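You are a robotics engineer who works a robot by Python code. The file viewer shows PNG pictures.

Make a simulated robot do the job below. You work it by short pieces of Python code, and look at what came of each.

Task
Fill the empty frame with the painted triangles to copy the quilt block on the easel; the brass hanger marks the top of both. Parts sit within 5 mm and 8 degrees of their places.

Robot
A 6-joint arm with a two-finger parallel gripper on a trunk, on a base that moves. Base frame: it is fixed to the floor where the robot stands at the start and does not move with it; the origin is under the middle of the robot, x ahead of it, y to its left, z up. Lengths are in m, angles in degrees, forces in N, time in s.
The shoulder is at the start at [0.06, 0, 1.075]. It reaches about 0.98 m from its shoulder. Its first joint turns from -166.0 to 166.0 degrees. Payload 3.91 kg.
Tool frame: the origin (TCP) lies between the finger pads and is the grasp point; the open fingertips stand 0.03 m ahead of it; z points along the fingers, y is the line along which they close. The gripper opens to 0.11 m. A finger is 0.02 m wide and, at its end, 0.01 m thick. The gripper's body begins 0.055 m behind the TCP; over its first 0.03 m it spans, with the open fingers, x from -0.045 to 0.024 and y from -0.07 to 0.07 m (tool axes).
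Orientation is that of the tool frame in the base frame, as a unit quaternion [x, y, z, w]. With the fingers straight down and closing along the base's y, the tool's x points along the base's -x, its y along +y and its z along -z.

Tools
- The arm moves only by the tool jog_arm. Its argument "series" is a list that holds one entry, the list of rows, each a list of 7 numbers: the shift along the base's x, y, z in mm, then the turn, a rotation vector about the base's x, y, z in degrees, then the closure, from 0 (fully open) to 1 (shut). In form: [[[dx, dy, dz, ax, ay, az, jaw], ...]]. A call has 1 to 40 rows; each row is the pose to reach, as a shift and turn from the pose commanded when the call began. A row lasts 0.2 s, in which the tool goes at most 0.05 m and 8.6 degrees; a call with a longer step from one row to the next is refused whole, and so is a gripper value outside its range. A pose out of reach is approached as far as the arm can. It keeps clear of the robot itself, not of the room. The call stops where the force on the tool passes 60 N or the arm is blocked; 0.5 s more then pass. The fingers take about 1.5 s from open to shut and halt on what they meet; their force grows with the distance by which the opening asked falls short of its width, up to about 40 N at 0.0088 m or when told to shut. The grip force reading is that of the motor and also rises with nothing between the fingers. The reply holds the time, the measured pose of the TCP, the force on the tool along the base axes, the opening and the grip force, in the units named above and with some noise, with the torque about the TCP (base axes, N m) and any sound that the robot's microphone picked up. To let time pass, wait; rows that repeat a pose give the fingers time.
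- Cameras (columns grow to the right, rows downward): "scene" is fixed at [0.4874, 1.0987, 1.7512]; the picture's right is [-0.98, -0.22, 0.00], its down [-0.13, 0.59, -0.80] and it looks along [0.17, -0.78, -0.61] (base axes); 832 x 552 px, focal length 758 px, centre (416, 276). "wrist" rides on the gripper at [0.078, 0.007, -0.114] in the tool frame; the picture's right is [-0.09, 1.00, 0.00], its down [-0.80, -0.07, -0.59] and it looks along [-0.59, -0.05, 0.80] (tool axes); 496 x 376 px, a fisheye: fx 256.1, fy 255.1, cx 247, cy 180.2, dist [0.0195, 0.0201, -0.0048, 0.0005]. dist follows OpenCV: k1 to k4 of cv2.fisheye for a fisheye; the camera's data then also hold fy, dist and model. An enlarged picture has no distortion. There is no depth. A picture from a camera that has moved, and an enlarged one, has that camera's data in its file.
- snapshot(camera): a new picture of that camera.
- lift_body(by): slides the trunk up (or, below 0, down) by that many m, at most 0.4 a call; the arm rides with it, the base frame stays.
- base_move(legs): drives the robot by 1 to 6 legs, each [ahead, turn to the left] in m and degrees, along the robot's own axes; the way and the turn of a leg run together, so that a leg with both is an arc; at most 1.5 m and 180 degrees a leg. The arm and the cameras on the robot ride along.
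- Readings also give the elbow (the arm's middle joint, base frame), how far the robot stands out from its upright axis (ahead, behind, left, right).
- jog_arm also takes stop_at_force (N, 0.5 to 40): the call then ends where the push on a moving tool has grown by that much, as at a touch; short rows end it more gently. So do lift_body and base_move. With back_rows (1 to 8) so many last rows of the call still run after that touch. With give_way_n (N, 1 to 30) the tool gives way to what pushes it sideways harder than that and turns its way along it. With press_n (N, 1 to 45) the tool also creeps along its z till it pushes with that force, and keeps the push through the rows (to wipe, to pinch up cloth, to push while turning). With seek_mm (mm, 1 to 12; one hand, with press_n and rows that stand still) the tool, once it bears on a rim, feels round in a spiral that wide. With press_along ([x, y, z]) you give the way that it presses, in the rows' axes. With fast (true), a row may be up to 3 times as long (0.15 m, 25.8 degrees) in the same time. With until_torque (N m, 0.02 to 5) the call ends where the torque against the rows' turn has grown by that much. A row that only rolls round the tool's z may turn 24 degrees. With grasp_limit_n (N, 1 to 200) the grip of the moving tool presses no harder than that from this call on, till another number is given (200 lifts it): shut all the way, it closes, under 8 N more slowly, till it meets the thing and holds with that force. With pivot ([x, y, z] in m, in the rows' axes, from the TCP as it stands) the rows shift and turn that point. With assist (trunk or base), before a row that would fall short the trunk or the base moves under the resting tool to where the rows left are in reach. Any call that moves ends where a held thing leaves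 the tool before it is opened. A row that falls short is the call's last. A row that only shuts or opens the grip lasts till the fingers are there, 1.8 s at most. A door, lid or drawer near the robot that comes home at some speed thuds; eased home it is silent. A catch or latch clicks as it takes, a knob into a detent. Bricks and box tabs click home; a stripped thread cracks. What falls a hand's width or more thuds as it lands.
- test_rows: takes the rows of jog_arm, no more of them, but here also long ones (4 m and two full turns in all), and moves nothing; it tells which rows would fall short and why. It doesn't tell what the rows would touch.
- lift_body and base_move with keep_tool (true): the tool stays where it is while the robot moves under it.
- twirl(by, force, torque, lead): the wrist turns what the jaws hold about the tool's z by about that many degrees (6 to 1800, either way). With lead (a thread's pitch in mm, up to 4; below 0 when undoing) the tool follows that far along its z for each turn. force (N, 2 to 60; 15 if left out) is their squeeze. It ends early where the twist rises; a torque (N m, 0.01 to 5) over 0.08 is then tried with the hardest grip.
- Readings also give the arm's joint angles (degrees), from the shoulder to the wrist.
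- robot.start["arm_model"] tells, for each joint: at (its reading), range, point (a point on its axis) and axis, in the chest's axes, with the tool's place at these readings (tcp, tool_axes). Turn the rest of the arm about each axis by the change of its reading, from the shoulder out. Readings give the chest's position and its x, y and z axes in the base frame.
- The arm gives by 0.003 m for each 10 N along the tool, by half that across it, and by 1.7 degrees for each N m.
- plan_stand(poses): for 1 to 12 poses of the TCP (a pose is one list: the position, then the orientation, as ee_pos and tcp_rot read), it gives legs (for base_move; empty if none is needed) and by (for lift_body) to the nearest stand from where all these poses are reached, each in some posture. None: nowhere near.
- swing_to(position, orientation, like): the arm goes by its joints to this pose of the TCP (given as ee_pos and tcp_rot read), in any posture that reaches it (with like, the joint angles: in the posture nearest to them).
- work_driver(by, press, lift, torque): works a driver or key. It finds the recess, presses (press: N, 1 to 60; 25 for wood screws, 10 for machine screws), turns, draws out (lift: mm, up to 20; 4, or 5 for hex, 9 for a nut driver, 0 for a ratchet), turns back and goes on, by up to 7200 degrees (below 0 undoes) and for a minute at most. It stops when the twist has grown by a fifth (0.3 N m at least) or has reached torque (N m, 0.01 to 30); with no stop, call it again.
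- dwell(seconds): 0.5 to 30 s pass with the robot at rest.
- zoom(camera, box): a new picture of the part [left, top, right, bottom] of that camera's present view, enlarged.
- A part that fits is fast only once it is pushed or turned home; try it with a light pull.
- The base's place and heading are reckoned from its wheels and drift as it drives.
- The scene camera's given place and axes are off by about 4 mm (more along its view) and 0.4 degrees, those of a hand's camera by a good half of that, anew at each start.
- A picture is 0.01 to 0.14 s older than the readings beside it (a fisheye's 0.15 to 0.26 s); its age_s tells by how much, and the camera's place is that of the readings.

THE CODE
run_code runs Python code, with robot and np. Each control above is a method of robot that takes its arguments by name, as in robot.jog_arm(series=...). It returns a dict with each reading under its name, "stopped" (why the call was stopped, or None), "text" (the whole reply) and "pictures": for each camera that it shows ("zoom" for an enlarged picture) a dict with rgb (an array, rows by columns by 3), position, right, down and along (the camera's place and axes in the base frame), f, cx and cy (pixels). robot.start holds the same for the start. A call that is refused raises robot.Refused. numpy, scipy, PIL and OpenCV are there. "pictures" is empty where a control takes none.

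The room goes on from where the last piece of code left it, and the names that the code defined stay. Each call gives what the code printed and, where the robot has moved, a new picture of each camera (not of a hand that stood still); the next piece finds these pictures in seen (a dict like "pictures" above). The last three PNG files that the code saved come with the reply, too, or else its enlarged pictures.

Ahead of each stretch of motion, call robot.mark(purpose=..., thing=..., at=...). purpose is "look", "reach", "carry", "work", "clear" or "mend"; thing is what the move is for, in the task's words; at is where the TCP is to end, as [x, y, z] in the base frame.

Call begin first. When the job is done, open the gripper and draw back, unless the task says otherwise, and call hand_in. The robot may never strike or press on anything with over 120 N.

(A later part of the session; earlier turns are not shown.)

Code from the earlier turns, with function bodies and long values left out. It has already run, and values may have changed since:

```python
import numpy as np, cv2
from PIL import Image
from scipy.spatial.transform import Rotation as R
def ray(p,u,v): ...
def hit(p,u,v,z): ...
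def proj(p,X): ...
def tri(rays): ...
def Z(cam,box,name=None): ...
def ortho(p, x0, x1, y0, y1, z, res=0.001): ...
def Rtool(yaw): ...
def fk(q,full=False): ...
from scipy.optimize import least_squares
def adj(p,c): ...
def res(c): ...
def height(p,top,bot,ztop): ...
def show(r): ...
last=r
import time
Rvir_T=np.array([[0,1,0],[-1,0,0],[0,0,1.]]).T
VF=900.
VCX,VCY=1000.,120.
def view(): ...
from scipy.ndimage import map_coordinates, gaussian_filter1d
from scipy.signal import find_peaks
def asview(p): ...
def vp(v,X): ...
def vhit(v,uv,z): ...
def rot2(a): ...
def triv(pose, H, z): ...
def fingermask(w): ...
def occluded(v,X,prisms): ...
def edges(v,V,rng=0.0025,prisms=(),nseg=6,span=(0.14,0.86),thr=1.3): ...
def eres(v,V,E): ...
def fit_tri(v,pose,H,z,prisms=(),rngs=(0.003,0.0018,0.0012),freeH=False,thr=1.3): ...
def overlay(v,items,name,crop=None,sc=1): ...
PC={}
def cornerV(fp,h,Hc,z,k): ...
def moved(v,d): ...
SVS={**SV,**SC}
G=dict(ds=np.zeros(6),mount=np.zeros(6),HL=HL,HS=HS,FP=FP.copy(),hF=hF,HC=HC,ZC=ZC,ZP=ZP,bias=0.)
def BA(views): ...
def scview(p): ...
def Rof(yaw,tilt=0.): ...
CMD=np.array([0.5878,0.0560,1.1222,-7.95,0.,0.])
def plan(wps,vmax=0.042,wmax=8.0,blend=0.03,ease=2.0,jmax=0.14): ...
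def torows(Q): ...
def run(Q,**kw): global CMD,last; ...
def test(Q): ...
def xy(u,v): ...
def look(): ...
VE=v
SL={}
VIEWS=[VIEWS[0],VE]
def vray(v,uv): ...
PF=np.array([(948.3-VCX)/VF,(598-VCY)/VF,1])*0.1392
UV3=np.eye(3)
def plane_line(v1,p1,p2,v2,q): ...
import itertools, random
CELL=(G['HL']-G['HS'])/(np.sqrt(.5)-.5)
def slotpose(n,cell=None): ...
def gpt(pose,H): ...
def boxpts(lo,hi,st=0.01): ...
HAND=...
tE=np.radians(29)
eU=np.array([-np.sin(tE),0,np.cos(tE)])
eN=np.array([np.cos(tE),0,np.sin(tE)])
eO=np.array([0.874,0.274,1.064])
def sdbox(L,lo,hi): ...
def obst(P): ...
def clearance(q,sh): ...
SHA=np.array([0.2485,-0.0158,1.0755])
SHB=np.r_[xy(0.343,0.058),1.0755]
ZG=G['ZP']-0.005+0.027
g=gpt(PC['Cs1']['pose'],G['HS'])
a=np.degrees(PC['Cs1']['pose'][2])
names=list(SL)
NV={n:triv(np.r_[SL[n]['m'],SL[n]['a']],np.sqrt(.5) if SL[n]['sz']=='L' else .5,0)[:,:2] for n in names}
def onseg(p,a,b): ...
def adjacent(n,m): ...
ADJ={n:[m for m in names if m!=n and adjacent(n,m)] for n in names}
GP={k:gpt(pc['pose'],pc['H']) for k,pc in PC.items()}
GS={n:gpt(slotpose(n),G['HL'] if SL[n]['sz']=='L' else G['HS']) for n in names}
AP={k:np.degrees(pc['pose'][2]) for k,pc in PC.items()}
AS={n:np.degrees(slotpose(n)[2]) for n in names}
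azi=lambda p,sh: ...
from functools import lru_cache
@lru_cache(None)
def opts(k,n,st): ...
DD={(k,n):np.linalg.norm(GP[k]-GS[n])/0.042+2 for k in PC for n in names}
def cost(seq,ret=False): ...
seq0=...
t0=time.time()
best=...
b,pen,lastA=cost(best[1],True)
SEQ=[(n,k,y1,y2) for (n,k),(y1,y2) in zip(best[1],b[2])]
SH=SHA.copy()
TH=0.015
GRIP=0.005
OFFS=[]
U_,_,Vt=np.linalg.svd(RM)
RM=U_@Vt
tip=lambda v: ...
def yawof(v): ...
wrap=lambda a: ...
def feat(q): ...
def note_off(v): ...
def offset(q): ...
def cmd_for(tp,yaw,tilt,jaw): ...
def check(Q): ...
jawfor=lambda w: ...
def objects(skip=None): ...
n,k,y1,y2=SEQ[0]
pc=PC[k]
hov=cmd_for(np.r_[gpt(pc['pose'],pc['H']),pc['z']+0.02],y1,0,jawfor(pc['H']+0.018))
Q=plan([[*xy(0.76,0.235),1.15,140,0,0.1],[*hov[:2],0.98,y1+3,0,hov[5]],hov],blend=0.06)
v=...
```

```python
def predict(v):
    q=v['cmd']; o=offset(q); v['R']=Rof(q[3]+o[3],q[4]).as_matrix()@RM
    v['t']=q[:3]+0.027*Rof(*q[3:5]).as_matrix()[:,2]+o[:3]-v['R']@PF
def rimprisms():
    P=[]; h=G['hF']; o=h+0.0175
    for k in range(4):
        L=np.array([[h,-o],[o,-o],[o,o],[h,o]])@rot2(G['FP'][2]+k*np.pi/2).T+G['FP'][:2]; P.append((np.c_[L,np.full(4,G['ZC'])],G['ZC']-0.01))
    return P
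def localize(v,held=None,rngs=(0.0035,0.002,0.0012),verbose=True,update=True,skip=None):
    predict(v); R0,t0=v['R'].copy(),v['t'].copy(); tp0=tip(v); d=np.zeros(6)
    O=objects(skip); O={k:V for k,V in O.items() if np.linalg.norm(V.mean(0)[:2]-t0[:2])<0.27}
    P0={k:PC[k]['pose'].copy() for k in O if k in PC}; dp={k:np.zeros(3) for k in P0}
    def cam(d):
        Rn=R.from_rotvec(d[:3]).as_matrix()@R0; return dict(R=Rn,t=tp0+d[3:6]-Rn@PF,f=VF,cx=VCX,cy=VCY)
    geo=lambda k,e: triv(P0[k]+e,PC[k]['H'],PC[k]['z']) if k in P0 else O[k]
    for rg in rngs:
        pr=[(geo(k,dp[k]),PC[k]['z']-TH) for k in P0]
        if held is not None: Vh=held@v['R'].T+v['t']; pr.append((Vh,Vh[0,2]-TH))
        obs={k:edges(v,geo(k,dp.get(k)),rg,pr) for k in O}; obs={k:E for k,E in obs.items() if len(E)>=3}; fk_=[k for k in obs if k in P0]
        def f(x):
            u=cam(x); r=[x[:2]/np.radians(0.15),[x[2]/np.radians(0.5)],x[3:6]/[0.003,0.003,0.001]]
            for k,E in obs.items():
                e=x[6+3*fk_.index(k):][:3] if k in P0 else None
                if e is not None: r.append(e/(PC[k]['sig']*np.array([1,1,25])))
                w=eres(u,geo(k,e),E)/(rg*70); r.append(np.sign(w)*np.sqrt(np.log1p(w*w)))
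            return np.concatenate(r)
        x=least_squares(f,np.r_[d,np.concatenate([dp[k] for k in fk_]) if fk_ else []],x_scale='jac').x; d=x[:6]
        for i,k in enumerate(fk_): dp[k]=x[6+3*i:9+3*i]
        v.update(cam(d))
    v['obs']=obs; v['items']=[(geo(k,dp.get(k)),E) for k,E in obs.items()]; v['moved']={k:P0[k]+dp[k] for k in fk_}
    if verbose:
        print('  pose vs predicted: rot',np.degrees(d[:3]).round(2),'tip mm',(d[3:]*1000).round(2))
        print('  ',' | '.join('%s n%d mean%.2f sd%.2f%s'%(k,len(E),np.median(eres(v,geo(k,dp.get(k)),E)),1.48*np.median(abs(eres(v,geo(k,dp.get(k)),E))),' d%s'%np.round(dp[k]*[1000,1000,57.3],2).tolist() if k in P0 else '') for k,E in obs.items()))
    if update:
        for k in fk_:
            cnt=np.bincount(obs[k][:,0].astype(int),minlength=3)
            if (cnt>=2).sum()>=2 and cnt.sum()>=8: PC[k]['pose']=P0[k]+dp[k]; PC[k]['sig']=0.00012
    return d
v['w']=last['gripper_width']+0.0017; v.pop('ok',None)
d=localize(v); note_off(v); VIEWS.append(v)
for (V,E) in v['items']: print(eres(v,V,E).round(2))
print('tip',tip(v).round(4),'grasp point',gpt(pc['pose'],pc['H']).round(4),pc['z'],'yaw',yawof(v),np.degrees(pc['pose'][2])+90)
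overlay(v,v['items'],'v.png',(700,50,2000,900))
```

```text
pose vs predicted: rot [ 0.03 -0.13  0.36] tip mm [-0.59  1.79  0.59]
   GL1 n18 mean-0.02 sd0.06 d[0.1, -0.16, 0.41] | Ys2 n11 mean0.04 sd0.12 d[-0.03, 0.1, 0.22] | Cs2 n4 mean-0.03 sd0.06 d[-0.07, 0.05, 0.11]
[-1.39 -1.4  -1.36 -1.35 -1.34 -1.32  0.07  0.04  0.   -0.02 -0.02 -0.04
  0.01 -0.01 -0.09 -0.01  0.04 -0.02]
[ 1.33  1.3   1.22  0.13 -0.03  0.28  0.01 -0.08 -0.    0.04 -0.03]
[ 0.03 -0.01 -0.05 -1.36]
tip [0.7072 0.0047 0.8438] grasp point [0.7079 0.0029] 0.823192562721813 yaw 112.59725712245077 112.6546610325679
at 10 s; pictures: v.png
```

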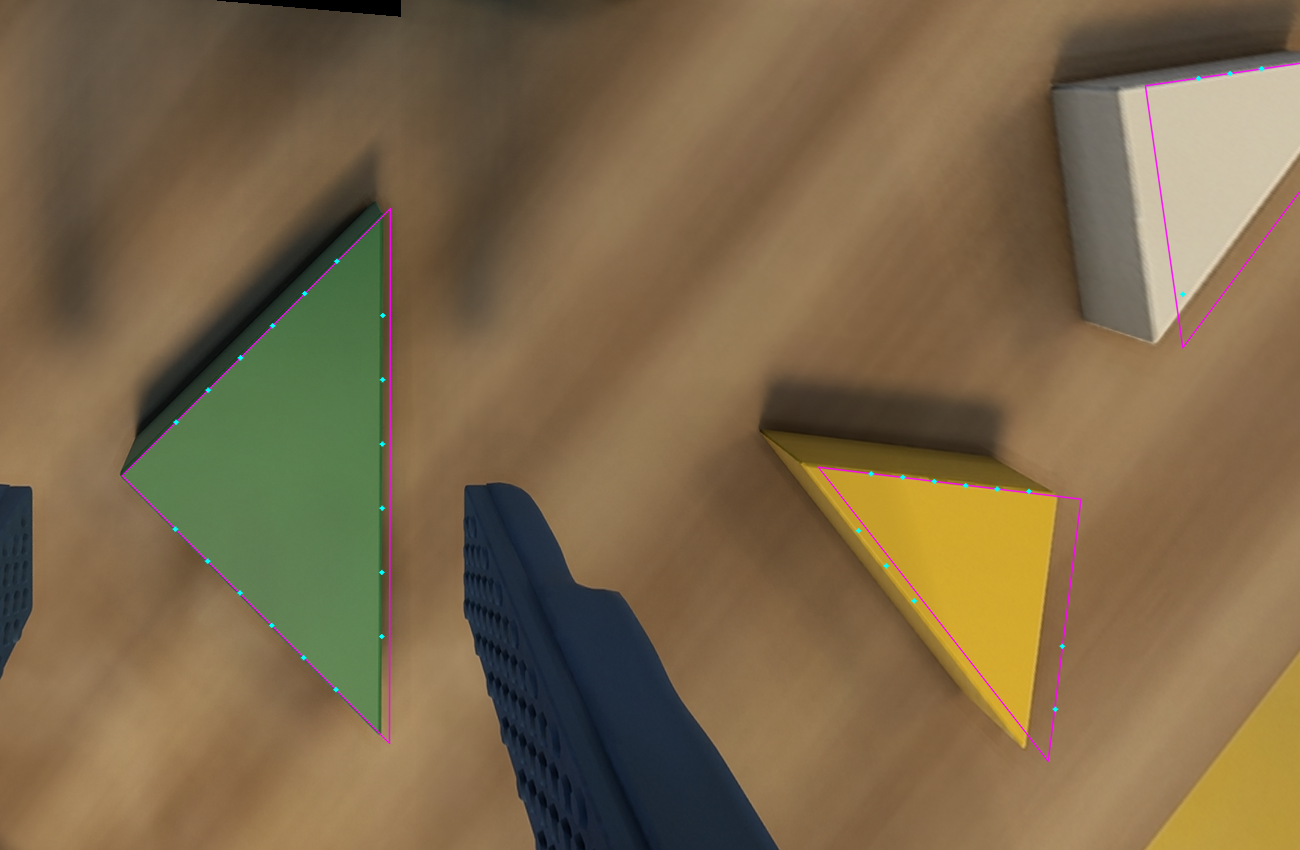

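```python
OFFS.pop()
cl=[(triv(PC[k_]['pose'],PC[k_]['H'],G['ZP'])[2],uv) for k_,uv in [('GL1',(821,523)),('Ys2',(1757,546)),('Cs2',(1819,139))]]+[(triv(pc['pose'],pc['H'],G['ZP'])[i],uv) for i,uv in [(0,(1081,784)),(1,(1082,265))]]
if np.linalg.norm(vp(v,cl[3][0])-cl[3][1])>100: cl[3],cl[4]=(cl[3][0],cl[4][1]),(cl[4][0],cl[3][1])
s=least_squares(lambda d:np.r_[np.concatenate([vp(moved(v,d),X)-uv for X,uv in cl]),d[:2]/0.003],np.zeros(6)); print(np.degrees(s.x[:3]),s.x[3:],s.fun.round(1))
v.update(moved(v,s.x))
v['obs']={k_:E for k_,V in objects().items() for E in [edges(v,V,0.0015)] if len(E)>=4}
for it_ in range(2):
    BA(VIEWS)
    for u in VIEWS:
        u['obs']={k_:edges(u,objects()[k_]*[1,1,0]+[0,0,G['ZP'] if k_ in PC else G['ZC']],0.0012) for k_ in u['obs']}
for p_ in PC.values(): p_['z']=G['ZP']
for u in VIEWS: print(tip(u).round(4),u['cmd'][:3].round(4),u['read']['ee_pos'])
overlay(v,[(objects()[k_],E) for k_,E in v['obs'].items()],'v.png',(700,50,2000,900))
```

```text
[ 0.11380425 -0.13493717 -0.18279988] [-0.00092308 -0.00229638  0.00410553] [-0.2  1.  -0.1 -0.7  0.1  1.5  0.9  0.2 -0.7 -1.9  0.7 -0.8]
view 0 rot [-0.06  0.25  0.07] t [2.  2.6 1.7]
view 1 rot [-0.16  0.17 -0.04] t [1.3 1.7 3. ]
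view 2 rot [-0.07 -0.34  0.18] t [ 3.4  2.1 -0.6]
rms 0.99 {'ds': array([ 3.19, -2.57,  2.93, -0.52,  5.54,  8.12]), 'mount': array([-1.5 ,  0.4 ,  1.14,  2.2 ,  2.09,  1.32]), 'HL': np.float64(48.07), 'HS': np.float64(33.58), 'FP': array([ 720.28,  237.75, -267.81]), 'hF': np.float64(105.08), 'HC': np.float64(48.89), 'ZC': np.float64(821.17), 'ZP': np.float64(816.05), 'bias': np.float64(74.28)}
view 0 rot [-0.07  0.25  0.08] t [2.1 2.6 1.6]
view 1 rot [-0.15  0.17 -0.03] t [1.4 1.9 2.9]
view 2 rot [-0.14 -0.3   0.17] t [ 3.3  2.1 -0.5]
rms 0.98 {'ds': array([ 3.19, -2.59,  2.85, -0.44,  5.37,  8.09]), 'mount': array([-1.85,  0.6 ,  1.11,  2.19,  2.11,  1.31]), 'HL': np.float64(48.06), 'HS': np.float64(33.56), 'FP': array([ 720.26,  237.72, -267.88]), 'hF': np.float64(105.05), 'HC': np.float64(48.87), 'ZC': np.float64(821.32), 'ZP': np.float64(816.21), 'bias': np.float64(77.9)}
[0.5885 0.059  1.0937] [0.5878 0.056  1.1222] [0.5874, 0.0562, 1.1229]
[0.9549 0.0533 1.1292] [0.9521 0.0508 1.158 ] [0.9537, 0.0527, 1.1568]
[7.068e-01 6.000e-04 8.433e-01] [ 7.068e-01 -4.000e-04  8.699e-01] [0.7073, 0.0008, 0.8688]
at 10 s; pictures: v.png
```

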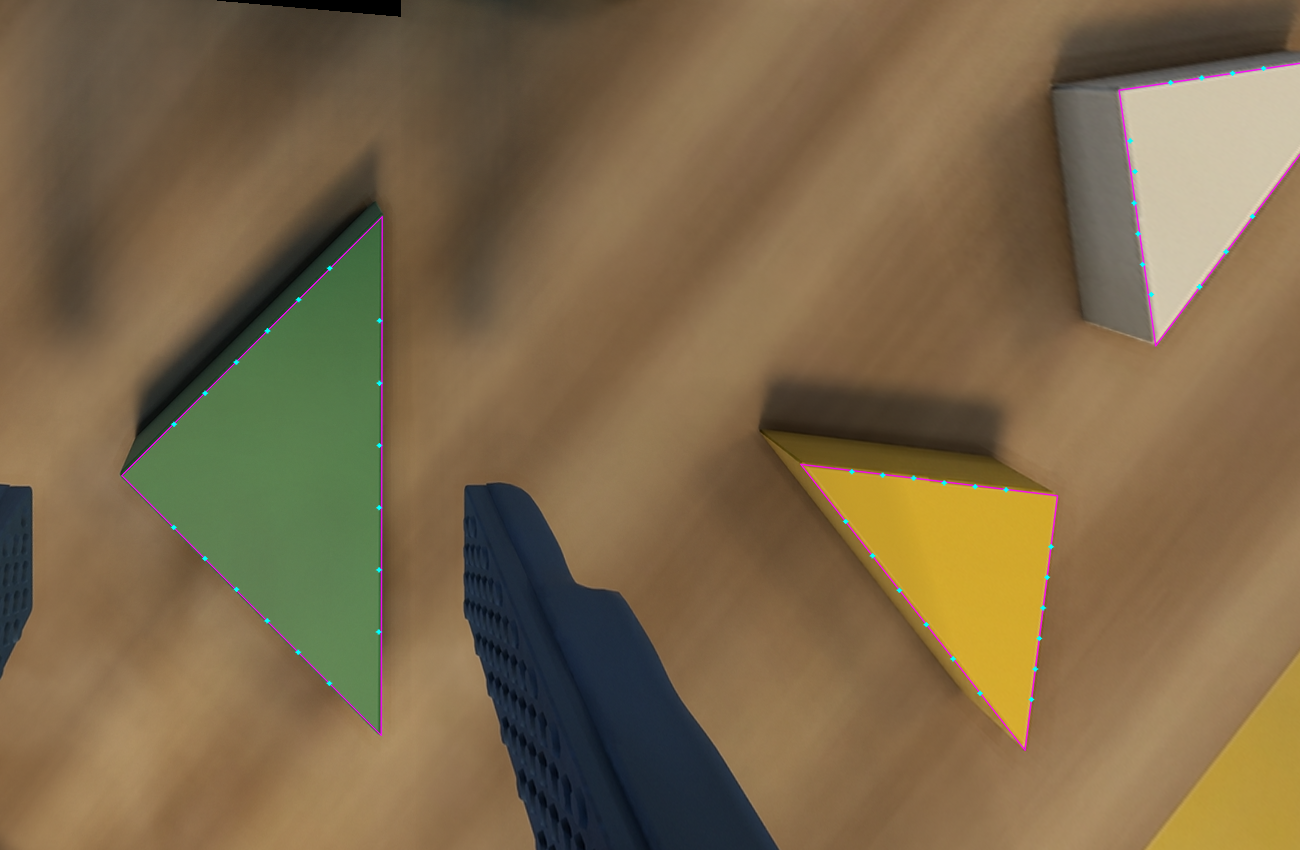

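```python
PF=np.array([(948.3-VCX)/VF,(598-VCY)/VF,1])*0.1412
CELL=0.070; G.update(HL=0.04805,HS=0.03355,hF=0.105,HC=0.0489)
for k_,p_ in PC.items(): p_['H']=G['HL'] if k_[1]=='L' else G['HS']
TZ=0.030
def note_off(v):
    q=v['cmd']; OFFS.append((q.copy(),np.r_[tip(v)-(q[:3]+TZ*Rof(*q[3:5]).as_matrix()[:,2]),wrap(yawof(v)-q[3])]))
def offset(q):
    A=np.array([feat(c) for c,_ in OFFS]); Y=np.array([o for _,o in OFFS]); w=np.array([0.3 if c[2]>1 else 1 for c,_ in OFFS])[:,None]
    A=A*w;Y=Y*w
    return feat(q)@np.linalg.solve(A.T@A+np.diag([.001,.4,.4,.6,.6]),A.T@Y)
def cmd_for(tp,yaw,tilt,jaw):
    q=np.r_[tp-TZ*Rof(yaw,tilt).as_matrix()[:,2],yaw,tilt,jaw]; q[:4]-=offset(q); return q
def predict(v):
    q=v['cmd']; o=offset(q); v['R']=Rof(q[3]+o[3],q[4]).as_matrix()@RM
    v['t']=q[:3]+TZ*Rof(*q[3:5]).as_matrix()[:,2]+o[:3]-v['R']@PF
RM=np.mean([Rof(*u['cmd'][3:5]).as_matrix().T@u['R'] for u in VIEWS],0); U_,_,Vt=np.linalg.svd(RM); RM=U_@Vt
for u in VIEWS: print('mount',R.from_matrix(Rvir_T.T@Rof(*u['cmd'][3:5]).as_matrix().T@u['R']).as_rotvec(degrees=True).round(2))
OFFS.clear()
for u in VIEWS: note_off(u)
print([ (o*[1000,1000,1000,1]).round(2).tolist() for _,o in OFFS])
def rel(v,tp,yaw,jaw):
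    q=v['cmd'].copy(); q[:3]+=tp-tip(v); q[3]+=wrap(yaw-yawof(v)); q[5]=jaw; return q
yaw=np.degrees(pc['pose'][2])+90
gq=rel(v,np.r_[gpt(pc['pose'],pc['H']),pc['z']-GRIP],yaw,jawfor(pc['H']+0.009)); print((gq-CMD).round(4))
Q=plan([gq],vmax=0.012,ease=1); 
Q=np.vstack([Q,np.r_[gq[:5],jawfor(pc['H']-0.0042)]])
r=run(Q,stop_at_force=8)
v=look(); v['w']=last['gripper_width']+0.0017; vg=v
Image.fromarray(v['img'][150:950,550:1350]).save('v.png')
```

```text
mount [-0.09  0.11  0.05]
mount [-0.3   0.14 -0.16]
mount [-0.44 -0.33 -0.04]
[[1.7, 2.76, -0.51, -0.1], [1.98, 3.16, -0.76, 0.11], [-0.34, 1.99, 1.48, -0.01]]
[ 0.0009  0.0005 -0.0301 -0.0299  0.      0.0772]
t 12.4 rows 5 stopped None err [ 1.   1.3 -1.6] [-0.13  0.22 -0.01] F [-0.1, 1.0, 0.8] w 0.0474 15.5 q [-10.1, 38.2, 0.0, 118.0, -0.4, 23.9, -109.5] chest z 1.0756
   ["joints allow a turn about the tool's z of: [280.0, -60.0]"]
at 12 s; pictures: scene, wrist, v.png
```

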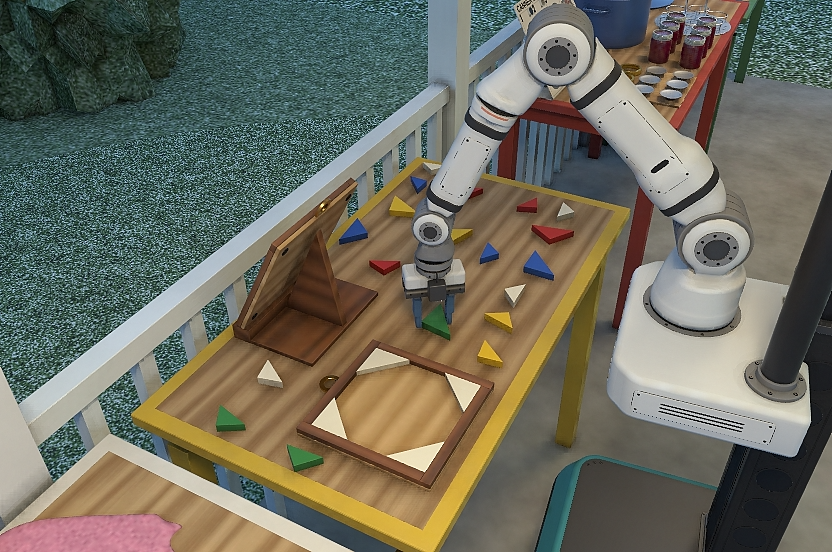

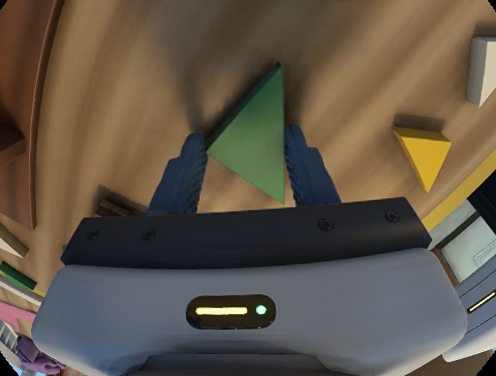

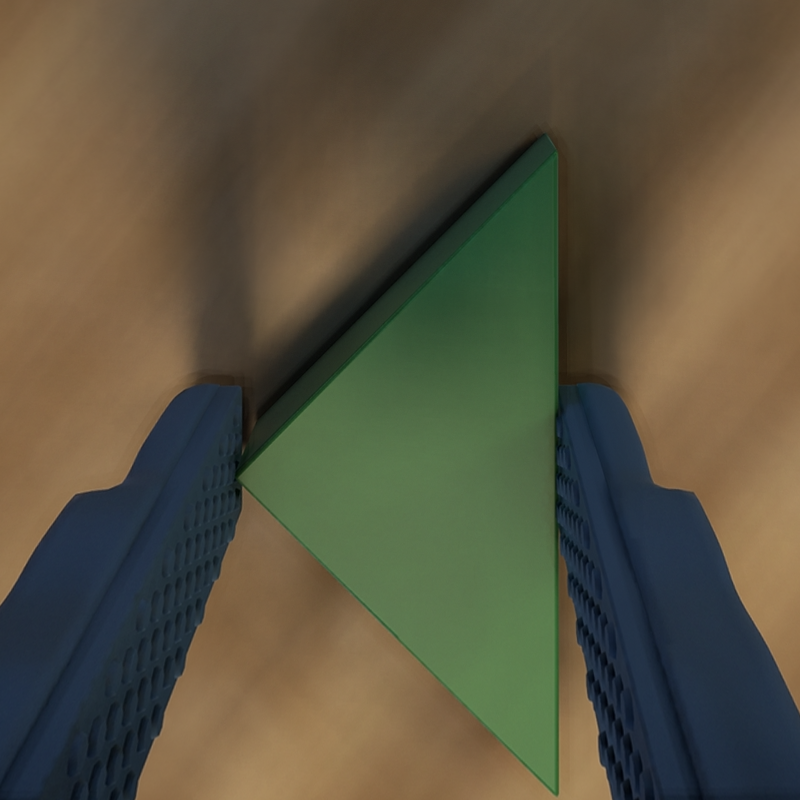

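```python
def edges(v,V,rng=0.0025,prisms=(),nseg=6,span=(0.14,0.86),thr=1.3):
    out=[]
    if 'imf' not in v: v['imf']=v['img'].astype(np.float32)
    if 'ok' not in v: v['ok']=v['valid']&~fingermask(v['w']) if 'w' in v else v['valid']
    for i in range(len(V)):
        A,B=V[i],V[(i+1)%len(V)]; e=B-A; n=np.array([e[1],-e[0],0]); n/=np.linalg.norm(n)
        M=(A+B)/2; te=vp(v,B)-vp(v,A); te/=np.linalg.norm(te); dn=vp(v,M+n*0.001)-vp(v,M); sc=abs(dn[0]*te[1]-dn[1]*te[0])*1000
        step=0.5/sc; off=np.arange(-rng-3/sc,rng+3/sc,step); bs=np.linspace(*span,nseg+1)
        for k in range(nseg):
            s=np.linspace(bs[k],bs[k+1],14); X=A+s[:,None,None]*e+off[None,:,None]*n; uv=vp(v,X)
            iu=np.round(uv).astype(int); h,w=v['ok'].shape
            if iu.min()<1 or iu[...,0].max()>w-2 or iu[...,1].max()>h-2: continue
            if not v['ok'][iu[...,1],iu[...,0]].all(): continue
            if len(prisms) and occluded(v,X[::13,::4],prisms).any(): continue
            pr=cv2.remap(v['imf'],uv[...,0].astype(np.float32),uv[...,1].astype(np.float32),cv2.INTER_LINEAR).mean(0)
            g=np.linalg.norm(gaussian_filter1d(pr,2.0,axis=0,order=1,mode='nearest'),axis=1)*2
            pk,_=find_peaks(g,height=thr); nb=int(0.0007/step)+2
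            pk=[j for j in pk if g[j]>=0.8*g[j:j+nb].max() and g[j]>=0.1*g.max() and 3<j<len(g)-4]
            if not len(pk): continue
            j=pk[0]; dj=0.5*(g[j-1]-g[j+1])/(g[j-1]-2*g[j]+g[j+1])
            out.append((i,*vp(v,A+s.mean()*e+(off[j]+dj*step)*n),g[j]))
    return np.array(out).reshape(-1,4)
def fit_held(v,k,held0=None,rngs=(0.002,0.001),zsig=0.002):
    # returns top corners in the camera frame; v['R'], v['t'] must be roughly set
    H=PC[k]['H']
    if held0 is None: x=np.r_[PC[k]['pose'],PC[k]['z']]
    else:
        W=held0@v['R'].T+v['t']; m=(W[0]+W[1])/2; x=np.r_[m[:2],np.arctan2(*(W[2]-m)[1::-1]),W[:,2].mean()]
    x0=x.copy()
    for rg in rngs:
        E=edges(v,triv(x[:3],H,x[3]),rg,nseg=10,span=(0.08,0.92))
        def f(y):
            w=eres(v,triv(y[:3],H,y[3]),E)/(rg*90); return np.r_[np.sign(w)*np.sqrt(np.log1p(w*w)),(y-x0)/[0.002,0.002,0.03,zsig]]
        x=least_squares(f,x,x_scale='jac').x
    V=triv(x[:3],H,x[3]); rs=eres(v,V,E); T_=tip(v); Rt=rot2(np.radians(yawof(v)))
    print('  held: n',np.bincount(E[:,0].astype(int),minlength=3),'res sd %.2f'%(1.48*np.median(abs(rs))),'grip depth %.2f'%((x[3]-T_[2])*1000),'offset',((gpt(x[:3],H)-T_[:2])@Rt*1000).round(2),'yaw %.2f'%((np.degrees(x[2])-yawof(v))%180-90))
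    v['helditem']=(V,E); return (V-v['t'])@v['R']
PC[k]['sig']=0.001
d=localize(vg,update=False); print(tip(vg).round(4))
HELD=fit_held(vg,k); print(eres(vg,*vg['helditem']).round(2))
overlay(vg,[vg['helditem']],'v.png',(750,270,1200,960),1.5)
```

```text
pose vs predicted: rot [-0.1  -0.01 -0.3 ] tip mm [ 1.37 -0.22 -1.64]
   GL1 n13 mean0.02 sd0.06 d[1.22, 0.3, -0.08] | Ys2 n18 mean-0.01 sd0.03 d[-0.02, -0.0, 0.03]
[0.7091 0.0021 0.8093]
  held: n [ 4 10 10] res sd 0.05 grip depth 7.90 offset [0.15 0.33] yaw 0.61
[-0.53 -0.04  0.01  0.08  0.04  0.03  0.02  0.01 -0.01 -0.03 -0.03 -0.02
 -0.01 -0.    0.03 -0.31 -0.25 -0.25  0.18  0.26 -0.07 -0.01  0.03  0.41]
at 12 s; pictures: v.png
```

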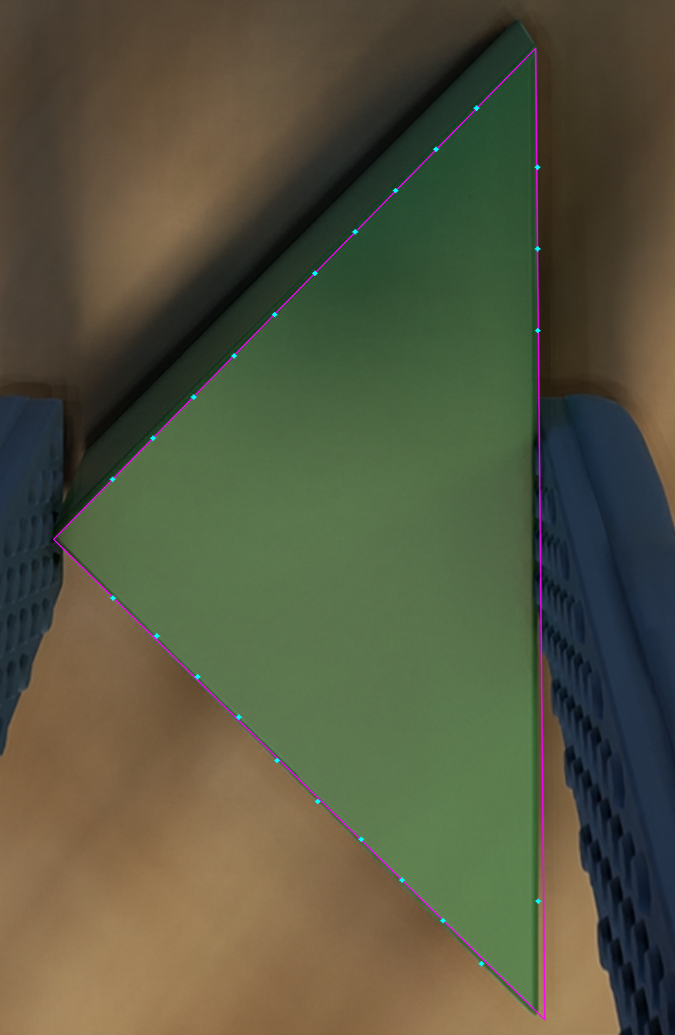

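```python
im=vg['img']
def crop(im,x,y,w=60,h=60,s=8,g=1.8): return cv2.resize(np.clip(im[y-h//2:y+h//2,x-w//2:x+w//2]*g,0,255).astype(np.uint8),None,fx=s,fy=s,interpolation=cv2.INTER_NEAREST)
Image.fromarray(np.vstack([np.hstack([crop(im,1100,300),crop(im,950,460),crop(im,1105,420)]),np.hstack([crop(im,795,625),crop(im,950,790),crop(im,1095,930)])])).save('c.png')
print(im[400:440,1098:1118].mean(0).round().T)
print(im[850:880,1098:1118].mean(0).round().T)
print(np.mean([im[790+i,938+i:962+i] for i in range(-20,20)],0).round().T)
print(np.mean([im[460-i,938+i:970+i] for i in range(-20,20)],0).round().T)
```

```text
[[49. 49. 49. 49. 51. 50. 39. 36. 42. 56. 47. 44. 50. 49. 48. 48. 49. 49.
  49. 50.]
 [84. 83. 82. 82. 85. 86. 77. 75. 77. 79. 53. 39. 39. 38. 37. 37. 38. 38.
  38. 39.]
 [52. 51. 51. 50. 53. 52. 43. 41. 46. 54. 33. 21. 22. 21. 21. 21. 21. 21.
  22. 22.]]
[[ 92.  92.  92.  92.  92.  92.  81.  66.  56.  55.  81. 127. 141. 139.
  140. 141. 141. 141. 142. 142.]
 [128. 127. 128. 127. 129. 130. 123. 111. 100.  87.  91. 114. 114. 110.
  110. 110. 111. 111. 111. 112.]
 [ 78.  78.  78.  78.  79.  80.  72.  60.  51.  42.  50.  77.  78.  74.
   74.  74.  75.  75.  75.  75.]]
[[136. 135. 136. 135. 135. 134. 132. 130. 127. 116.  93.  70.  63.  73.
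   88.  94.  94.  93.  93.  93.  93.  93.  93.  93.]
 [108. 108. 108. 108. 107. 107. 106. 107. 112. 112. 104.  94.  95. 108.
  121. 125. 124. 122. 121. 122. 121. 121. 121. 121.]
 [ 75.  74.  74.  74.  74.  74.  73.  74.  78.  78.  69.  57.  55.  67.
   79.  83.  81.  80.  80.  80.  80.  80.  80.  80.]]
[[39. 40. 40. 40. 40. 40. 40. 35. 27. 29. 30. 24. 24. 32. 40. 43. 47. 49.
  48. 48. 48. 47. 47. 47. 47. 47. 47. 47. 46. 46. 47. 46.]
 [54. 54. 54. 54. 55. 55. 57. 55. 52. 59. 64. 60. 61. 70. 78. 79. 81. 82.
  80. 80. 80. 79. 79. 79. 79. 79. 78. 78. 78. 78. 78. 78.]
 [39. 39. 39. 39. 40. 40. 41. 37. 32. 36. 39. 34. 34. 42. 49. 50. 52. 52.
  51. 51. 51. 51. 51. 51. 51. 50. 50. 50. 50. 50. 50. 50.]]
at 12 s; pictures: c.png
```

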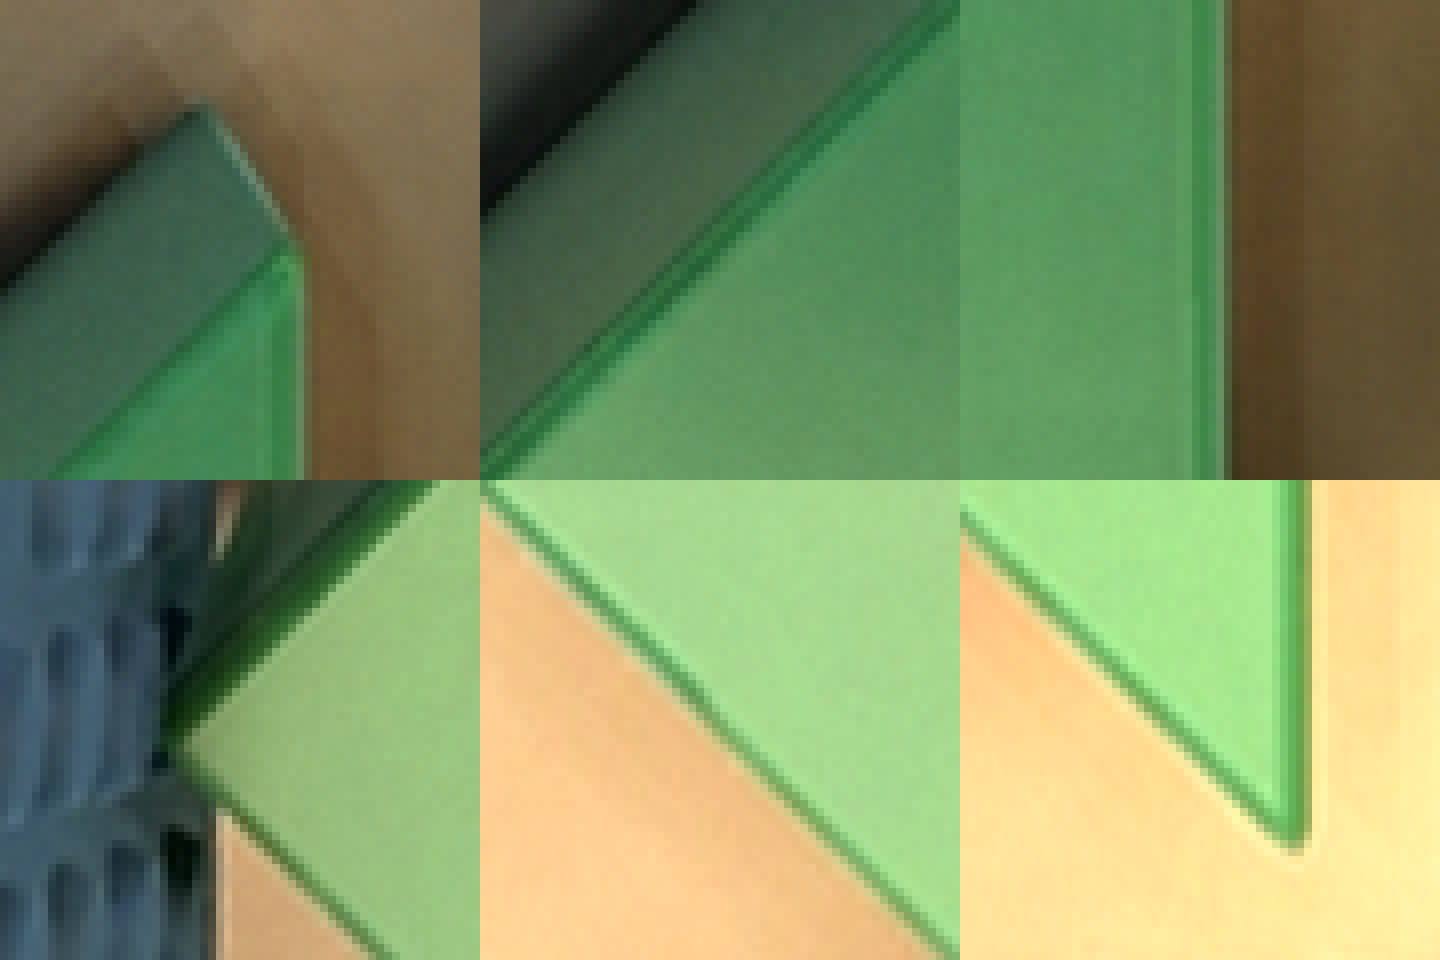

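```python
CH=0.00065
def edges(v,V,rng=0.0025,prisms=(),nseg=6,span=(0.14,0.86),thr=1.6,ch=None):
    # rows: edge, u,v of the outline (first reading), u,v (second reading), resolved
    c=CH if ch is None else ch; out=[]
    if 'imf' not in v: v['imf']=v['img'].astype(np.float32)
    if 'ok' not in v: v['ok']=v['valid']&~fingermask(v['w']) if 'w' in v else v['valid']
    for i in range(len(V)):
        A,B=V[i],V[(i+1)%len(V)]; e=B-A; n=np.array([e[1],-e[0],0]); n/=np.linalg.norm(n)
        M=(A+B)/2; te=vp(v,B)-vp(v,A); te/=np.linalg.norm(te); dn=vp(v,M+n*0.001)-vp(v,M); sc=abs(dn[0]*te[1]-dn[1]*te[0])*1000
        sl=min(1,n@(M-v['t'])/(v['t'][2]-M[2])); dl=c*(1-sl)
        step=0.33/sc; off=np.arange(-rng-c-3/sc,rng-c*sl+3/sc,step); bs=np.linspace(*span,nseg+1)
        for k in range(nseg):
            s=np.linspace(bs[k],bs[k+1],20); X=A+s[:,None,None]*e+off[None,:,None]*n; uv=vp(v,X)
            iu=np.round(uv).astype(int); h,w=v['ok'].shape
            if iu.min()<1 or iu[...,0].max()>w-2 or iu[...,1].max()>h-2: continue
            if not v['ok'][iu[...,1],iu[...,0]].all(): continue
            if len(prisms) and occluded(v,X[::19,::6],prisms).any(): continue
            pr=cv2.remap(v['imf'],uv[...,0].astype(np.float32),uv[...,1].astype(np.float32),cv2.INTER_CUBIC).mean(0)
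            g=np.linalg.norm(gaussian_filter1d(pr,2.0,axis=0,order=1,mode='nearest'),axis=1)*3
            pk,_=find_peaks(g,height=thr)
            pk=[j for j in pk if g[j]>=0.36*g[max(j-10,0):j+10].max() and g[j]>=0.07*g.max() and 4<j<len(g)-5]
            if not len(pk): continue
            pos=[off[j]+step*0.5*(g[j-1]-g[j+1])/(g[j-1]-2*g[j]+g[j+1]) for j in pk]
            sec=[p for p in pos[1:] if abs(p-pos[0]-dl)<max(0.3*dl,0.9/sc)]
            if sec: oa=ob=((pos[0]+c)+(min(sec,key=lambda p:abs(p-pos[0]-dl))+c*sl))/2
            elif dl*sc<2.0: oa=ob=pos[0]+c*(0.25+0.75*sl)
            else: oa,ob=pos[0]+c*sl,pos[0]+c
            Pm=A+s.mean()*e; out.append((i,*vp(v,Pm+oa*n),*vp(v,Pm+ob*n),bool(sec)))
    return np.array(out).reshape(-1,6)
def eres(v,V,E):
    if not len(E): return np.zeros(0)
    i=E[:,0].astype(int); A=V[i,:2]; e=V[(i+1)%len(V),:2]-A; n=np.c_[e[:,1],-e[:,0]]/np.linalg.norm(e,axis=1)[:,None]
    a=((vhit(v,E[:,1:3],V[0,2])[:,:2]-A)*n).sum(1)*1000
    if E.shape[1]<6: return a
    b=((vhit(v,E[:,3:5],V[0,2])[:,:2]-A)*n).sum(1)*1000; return np.where(abs(a)<abs(b),a,b)
HELD=fit_held(vg,k,rngs=(0.002,0.001,0.001)); V,E=vg['helditem']; print(eres(vg,V,E).round(2),E[:,5])
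for u in (VIEWS[2],VIEWS[0]):
  for k_ in list(u['obs'])[:6]:
    V=objects()[k_]; E=edges(u,V,0.001); print(k_,eres(u,V,E).round(2),E[:,5].astype(int))
for k_ in ('GL2','Ys1','Cs2',0,1):
    V=objects()[k_]; E=edges(SVS[k_],V,0.001); print('scene',k_,eres(SVS[k_],V,E).round(2),E[:,5].astype(int))
```

```text
held: n [4 9 9] res sd 0.04 grip depth 9.71 offset [-1.07 -0.04] yaw 0.22
[-0.04  0.04  0.01  0.01  0.24  0.2   0.17  0.03  0.02 -0.01 -0.04 -0.05
 -0.07 -0.02  0.02 -0.03 -0.05  0.02  0.02  0.03  0.02 -0.  ] [1. 1. 1. 1. 0. 0. 0. 1. 1. 1. 1. 1. 1. 1. 1. 1. 1. 1. 1. 1. 1. 1.]
GL1 [ 0.14  0.16  0.17  0.19  0.19  0.19  0.66 -0.08 -0.12 -0.17  0.59  0.57
  0.64  0.63  0.58  0.64  0.65  0.63] [1 1 1 1 1 1 1 0 0 0 1 1 1 1 1 1 1 1]
Ys2 [-0.12 -0.12 -0.12  0.15  0.01 -0.09  0.61  0.61  0.61  0.61  0.61  0.61
 -0.32  0.36  0.33 -0.31  0.39  0.34] [1 1 1 0 1 0 0 0 0 0 0 0 0 1 1 0 1 1]
Cs2 [ 0.5  -0.38 -0.37  0.49 -0.07 -0.12 -0.14 -0.17 -0.21 -0.25 -0.26 -0.27
 -0.8  -1.01] [0 0 0 0 0 0 0 0 1 1 1 0 0 1]
Gs2 [-0.5   0.58  0.52  0.66  0.63  0.26  0.23  0.16  0.23  0.25  0.1 ] [0 0 0 0 0 0 0 0 0 0 0]
GL1 [0.15 0.13 0.08 0.09 0.06 0.07 0.54 0.58 0.56 0.59 0.62 0.65 0.23 0.25
 0.24 0.22 0.26 0.22] [0 0 0 0 0 0 0 0 0 0 0 0 0 0 0 0 0 0]
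GL2 [-0.34 -0.32 -0.31 -0.33 -0.32 -0.3   0.41  0.43  0.69  0.7   0.72  0.71] [0 0 0 0 0 0 0 0 0 0 0 0]
Ys1 [0.18 0.17 0.16 0.17 0.15 0.16 0.3  0.3  0.31 0.29 0.28 0.25 0.13 0.14
 0.16 0.2  0.19 0.19] [0 0 0 0 0 0 0 0 0 0 0 0 0 0 0 0 0 0]
Ys2 [0.19 0.17 0.14 0.13 0.1  0.09 0.35 0.34 0.31 0.3  0.24 0.27 0.44 0.41
 0.42 0.45 0.44 0.42] [0 0 0 0 0 0 0 0 0 0 0 0 0 0 0 0 0 0]
Cs2 [ 0.2   0.19  0.16  0.13  0.09 -1.98  0.44  0.43  0.44  0.42  0.42  0.42
  0.29  0.27  0.25  0.29  0.27  0.22] [0 0 0 0 0 0 0 0 0 0 0 0 0 0 0 0 0 0]
scene GL2 [-0.48 -0.63 -0.63 -0.66 -0.71 -0.69  0.72  0.7   0.67  0.65  0.67  0.75
  0.72  0.7   0.7   0.74  0.72  0.71] [1 0 0 0 0 0 0 0 0 0 0 0 0 0 0 0 0 0]
scene Ys1 [ 0.53  0.54  0.54  0.54  0.54  0.54  0.22  0.2   0.21  0.28  0.27  0.28
 -0.53 -0.57 -0.59 -0.46 -0.5  -0.54] [0 0 0 0 0 0 0 0 0 0 0 0 0 0 0 0 0 0]
scene Cs2 [-0.07 -0.07 -0.07 -0.09 -0.08 -0.12  0.75  0.74  0.74  0.74  0.73  0.72
  0.19 -0.02  0.14 -0.12  0.02 -0.21] [0 0 0 0 0 0 0 0 0 0 0 0 0 1 0 0 1 0]
scene 0 [ 0.04  0.02 -0.   -0.01  0.01  0.02  0.62  0.61  0.6   0.63  0.62  0.61
 -0.14 -0.14 -0.17 -0.24 -0.27 -0.29] [0 0 0 0 0 0 0 0 0 0 0 0 0 0 0 0 0 0]
scene 1 [ 0.56  0.54  0.52  0.51  0.51  0.51 -0.24 -0.24 -0.31 -0.25 -0.22 -0.27
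 -0.06 -0.08 -0.07 -0.09 -0.11 -0.12] [0 0 0 0 0 0 0 0 0 0 0 0 0 0 0 0 0 0]
at 12 s; pictures: none, as the robot has not moved
```

```python
Image.fromarray(np.vstack([np.hstack([crop(VE['img'],945,312,g=2.5),crop(VE['img'],965,490,g=2),crop(VE['img'],1235,425,g=2)]),np.hstack([crop(VE['img'],1160,254,g=2.5),crop(VE['img'],735,372,g=2),crop(VE['img'],1070,364,g=2)])])).save('c.png')
ims=[]
for k_,j in [(3,0),(3,1),(3,2),('GL2',0),('GL2',2),('Ys1',2)]:
    uv=vp(SVS[k_],objects()[k_][j]).round().astype(int); ims.append(crop(SVS[k_]['img'],*uv,g=1.1))
Image.fromarray(np.vstack([np.hstack(ims[:3]),np.hstack(ims[3:])])).save('c2.png')
```

```text
at 12 s; pictures: c.png, c2.png
```

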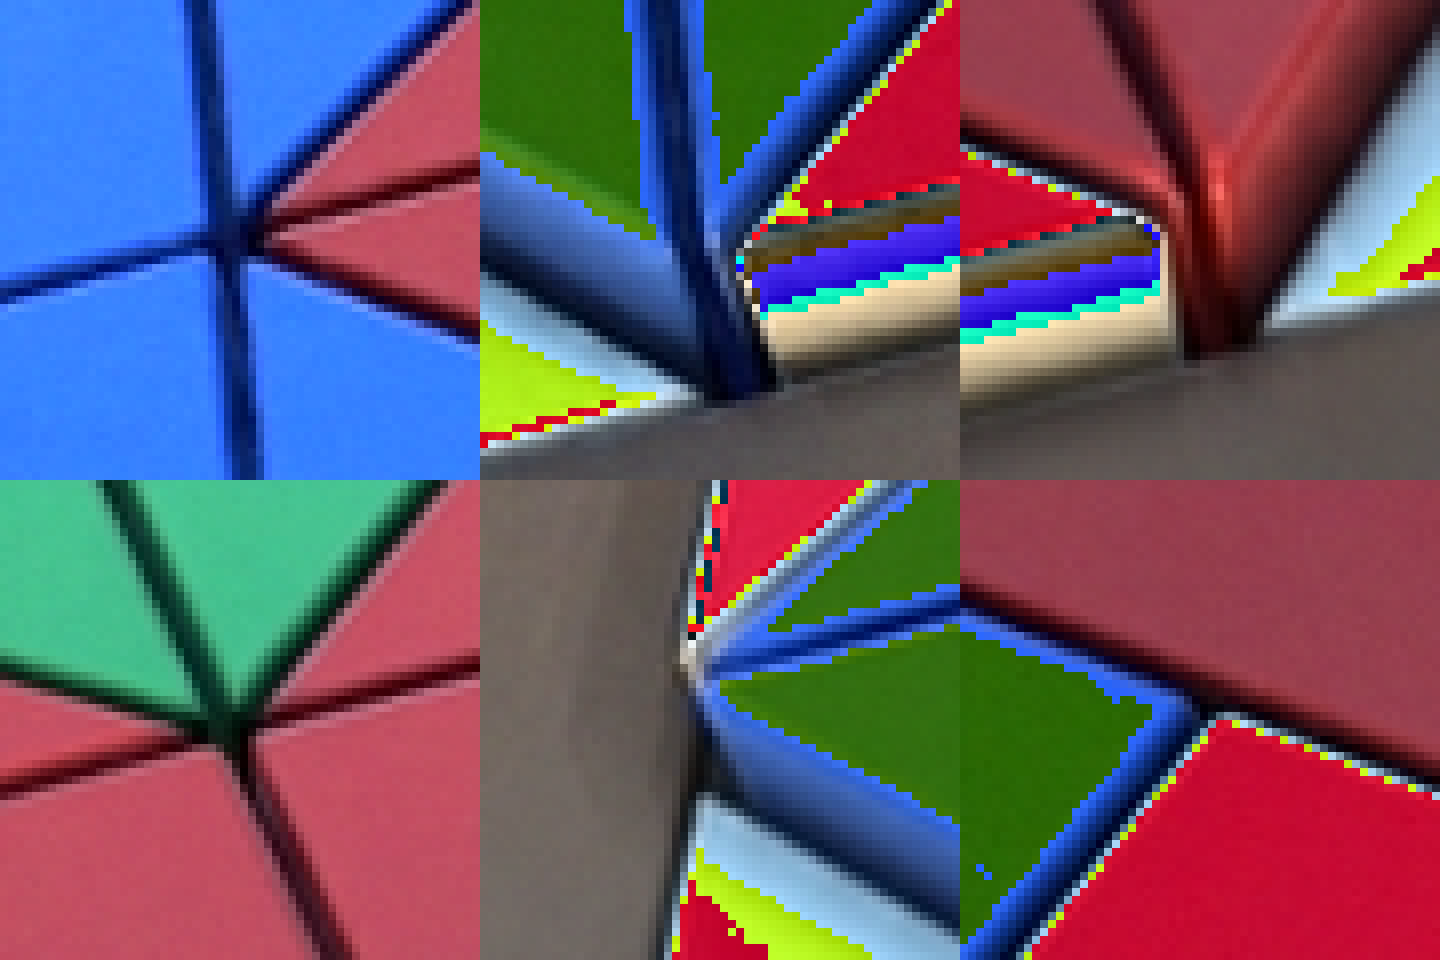

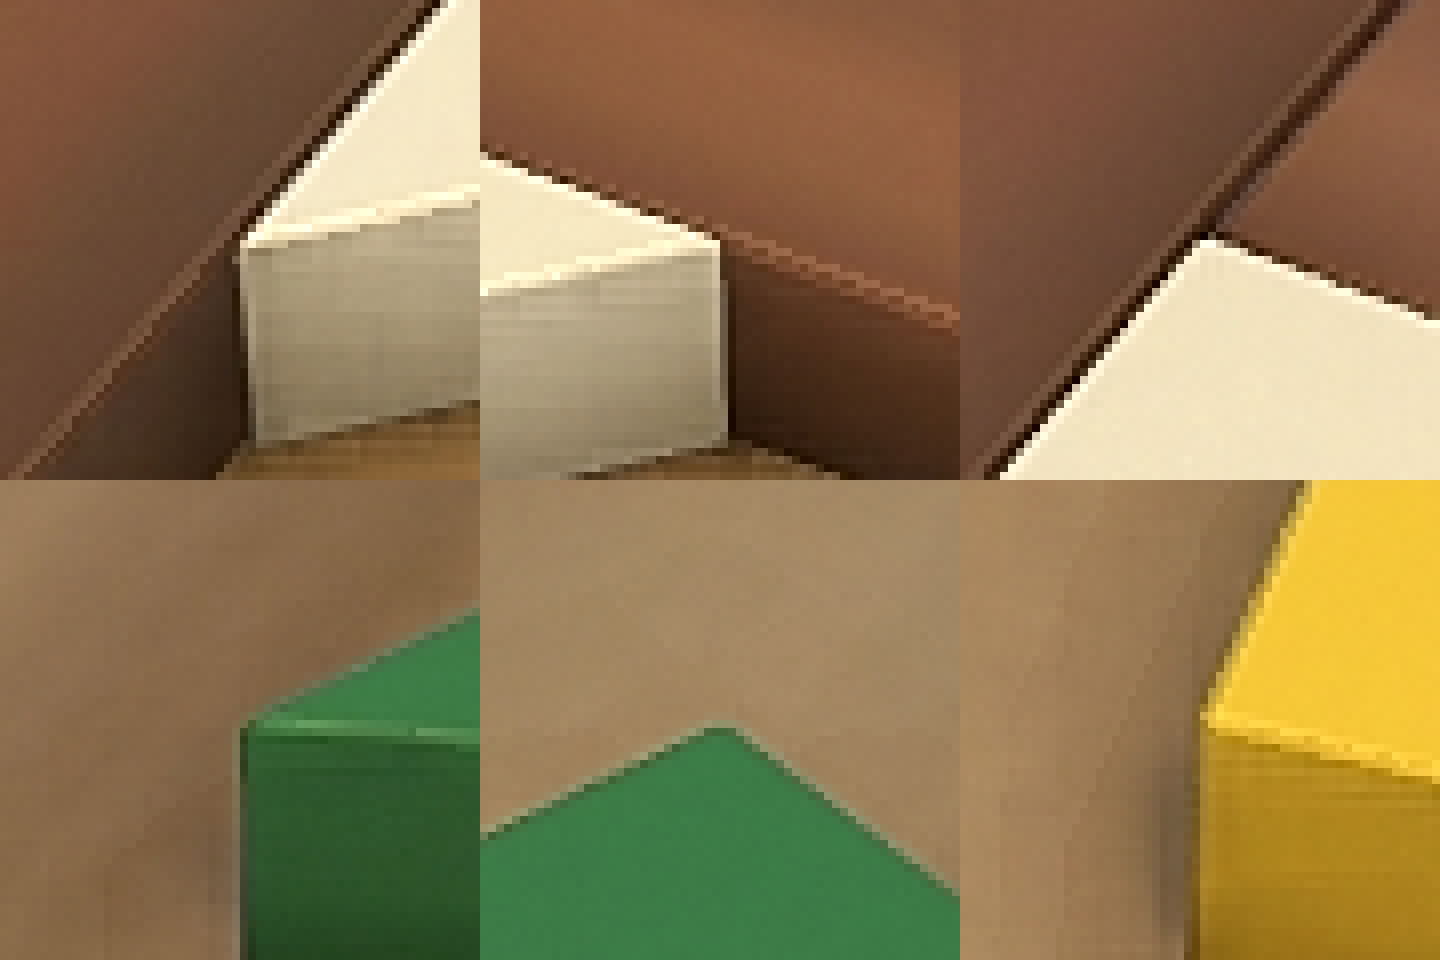

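```python
def prof(v,V,i,s0,s1,o0=-0.002,o1=0.005):
    A,B=V[i],V[(i+1)%3]; e=B-A; n=np.array([e[1],-e[0],0]); n/=np.linalg.norm(n); s=np.linspace(s0,s1,40); off=np.arange(o0,o1,0.00004)
    X=A+s[:,None,None]*e+off[None,:,None]*n; uv=vp(v,X).astype(np.float32); M=A+e*(s0+s1)/2
    return off*1000,cv2.remap(v['imf'],uv[...,0],uv[...,1],cv2.INTER_CUBIC).mean(0),n@(M-v['t'])/(v['t'][2]-M[2])
def plotprofs(L,name):
    im=np.full((300*((len(L)+2)//3),1500,3),255,np.uint8)
    for j,(lab,(off,pr,sl)) in enumerate(L):
        x0=(j%3)*500; y0=(j//3)*300; X=x0+10+(off-off[0])/(off[-1]-off[0])*480
        for t in np.arange(np.ceil(off[0]),off[-1],0.5):
            xx=int(x0+10+(t-off[0])/(off[-1]-off[0])*480); cv2.line(im,(xx,y0+20),(xx,y0+290),(0,0,0) if t==0 else (150,150,150) if t%1==0 else (225,225,225),1)
        for c in range(3): cv2.polylines(im,[np.c_[X,y0+290-pr[:,c]/pr.max()*260].astype(np.int32)],False,[(255,0,0),(0,160,0),(0,0,255)][c],1,cv2.LINE_AA)
        cv2.putText(im,'%s s=%.2f'%(lab,sl),(x0+20,y0+15),0,0.5,(0,0,0))
    Image.fromarray(im).save(name)
u=VIEWS[2]; L=[]
for k_ in('GL1','Ys2'):
    for i in range(3): L.append(('hover %s e%d'%(k_,i),prof(u,objects()[k_],i,0.55,0.8)))
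for i in range(3): L.append(('grip GL1 e%d'%i,prof(vg,triv(vg['moved']['GL1'],G['HL'],G['ZP']),i,0.15,0.3)))
for i in range(3): L.append(('scene GL2 e%d'%i,prof(SVS['GL2'],objects()['GL2'],i,0.3,0.7,-0.003,0.004)))
plotprofs(L,'pr.png')
```

```text
at 12 s; pictures: pr.png
```

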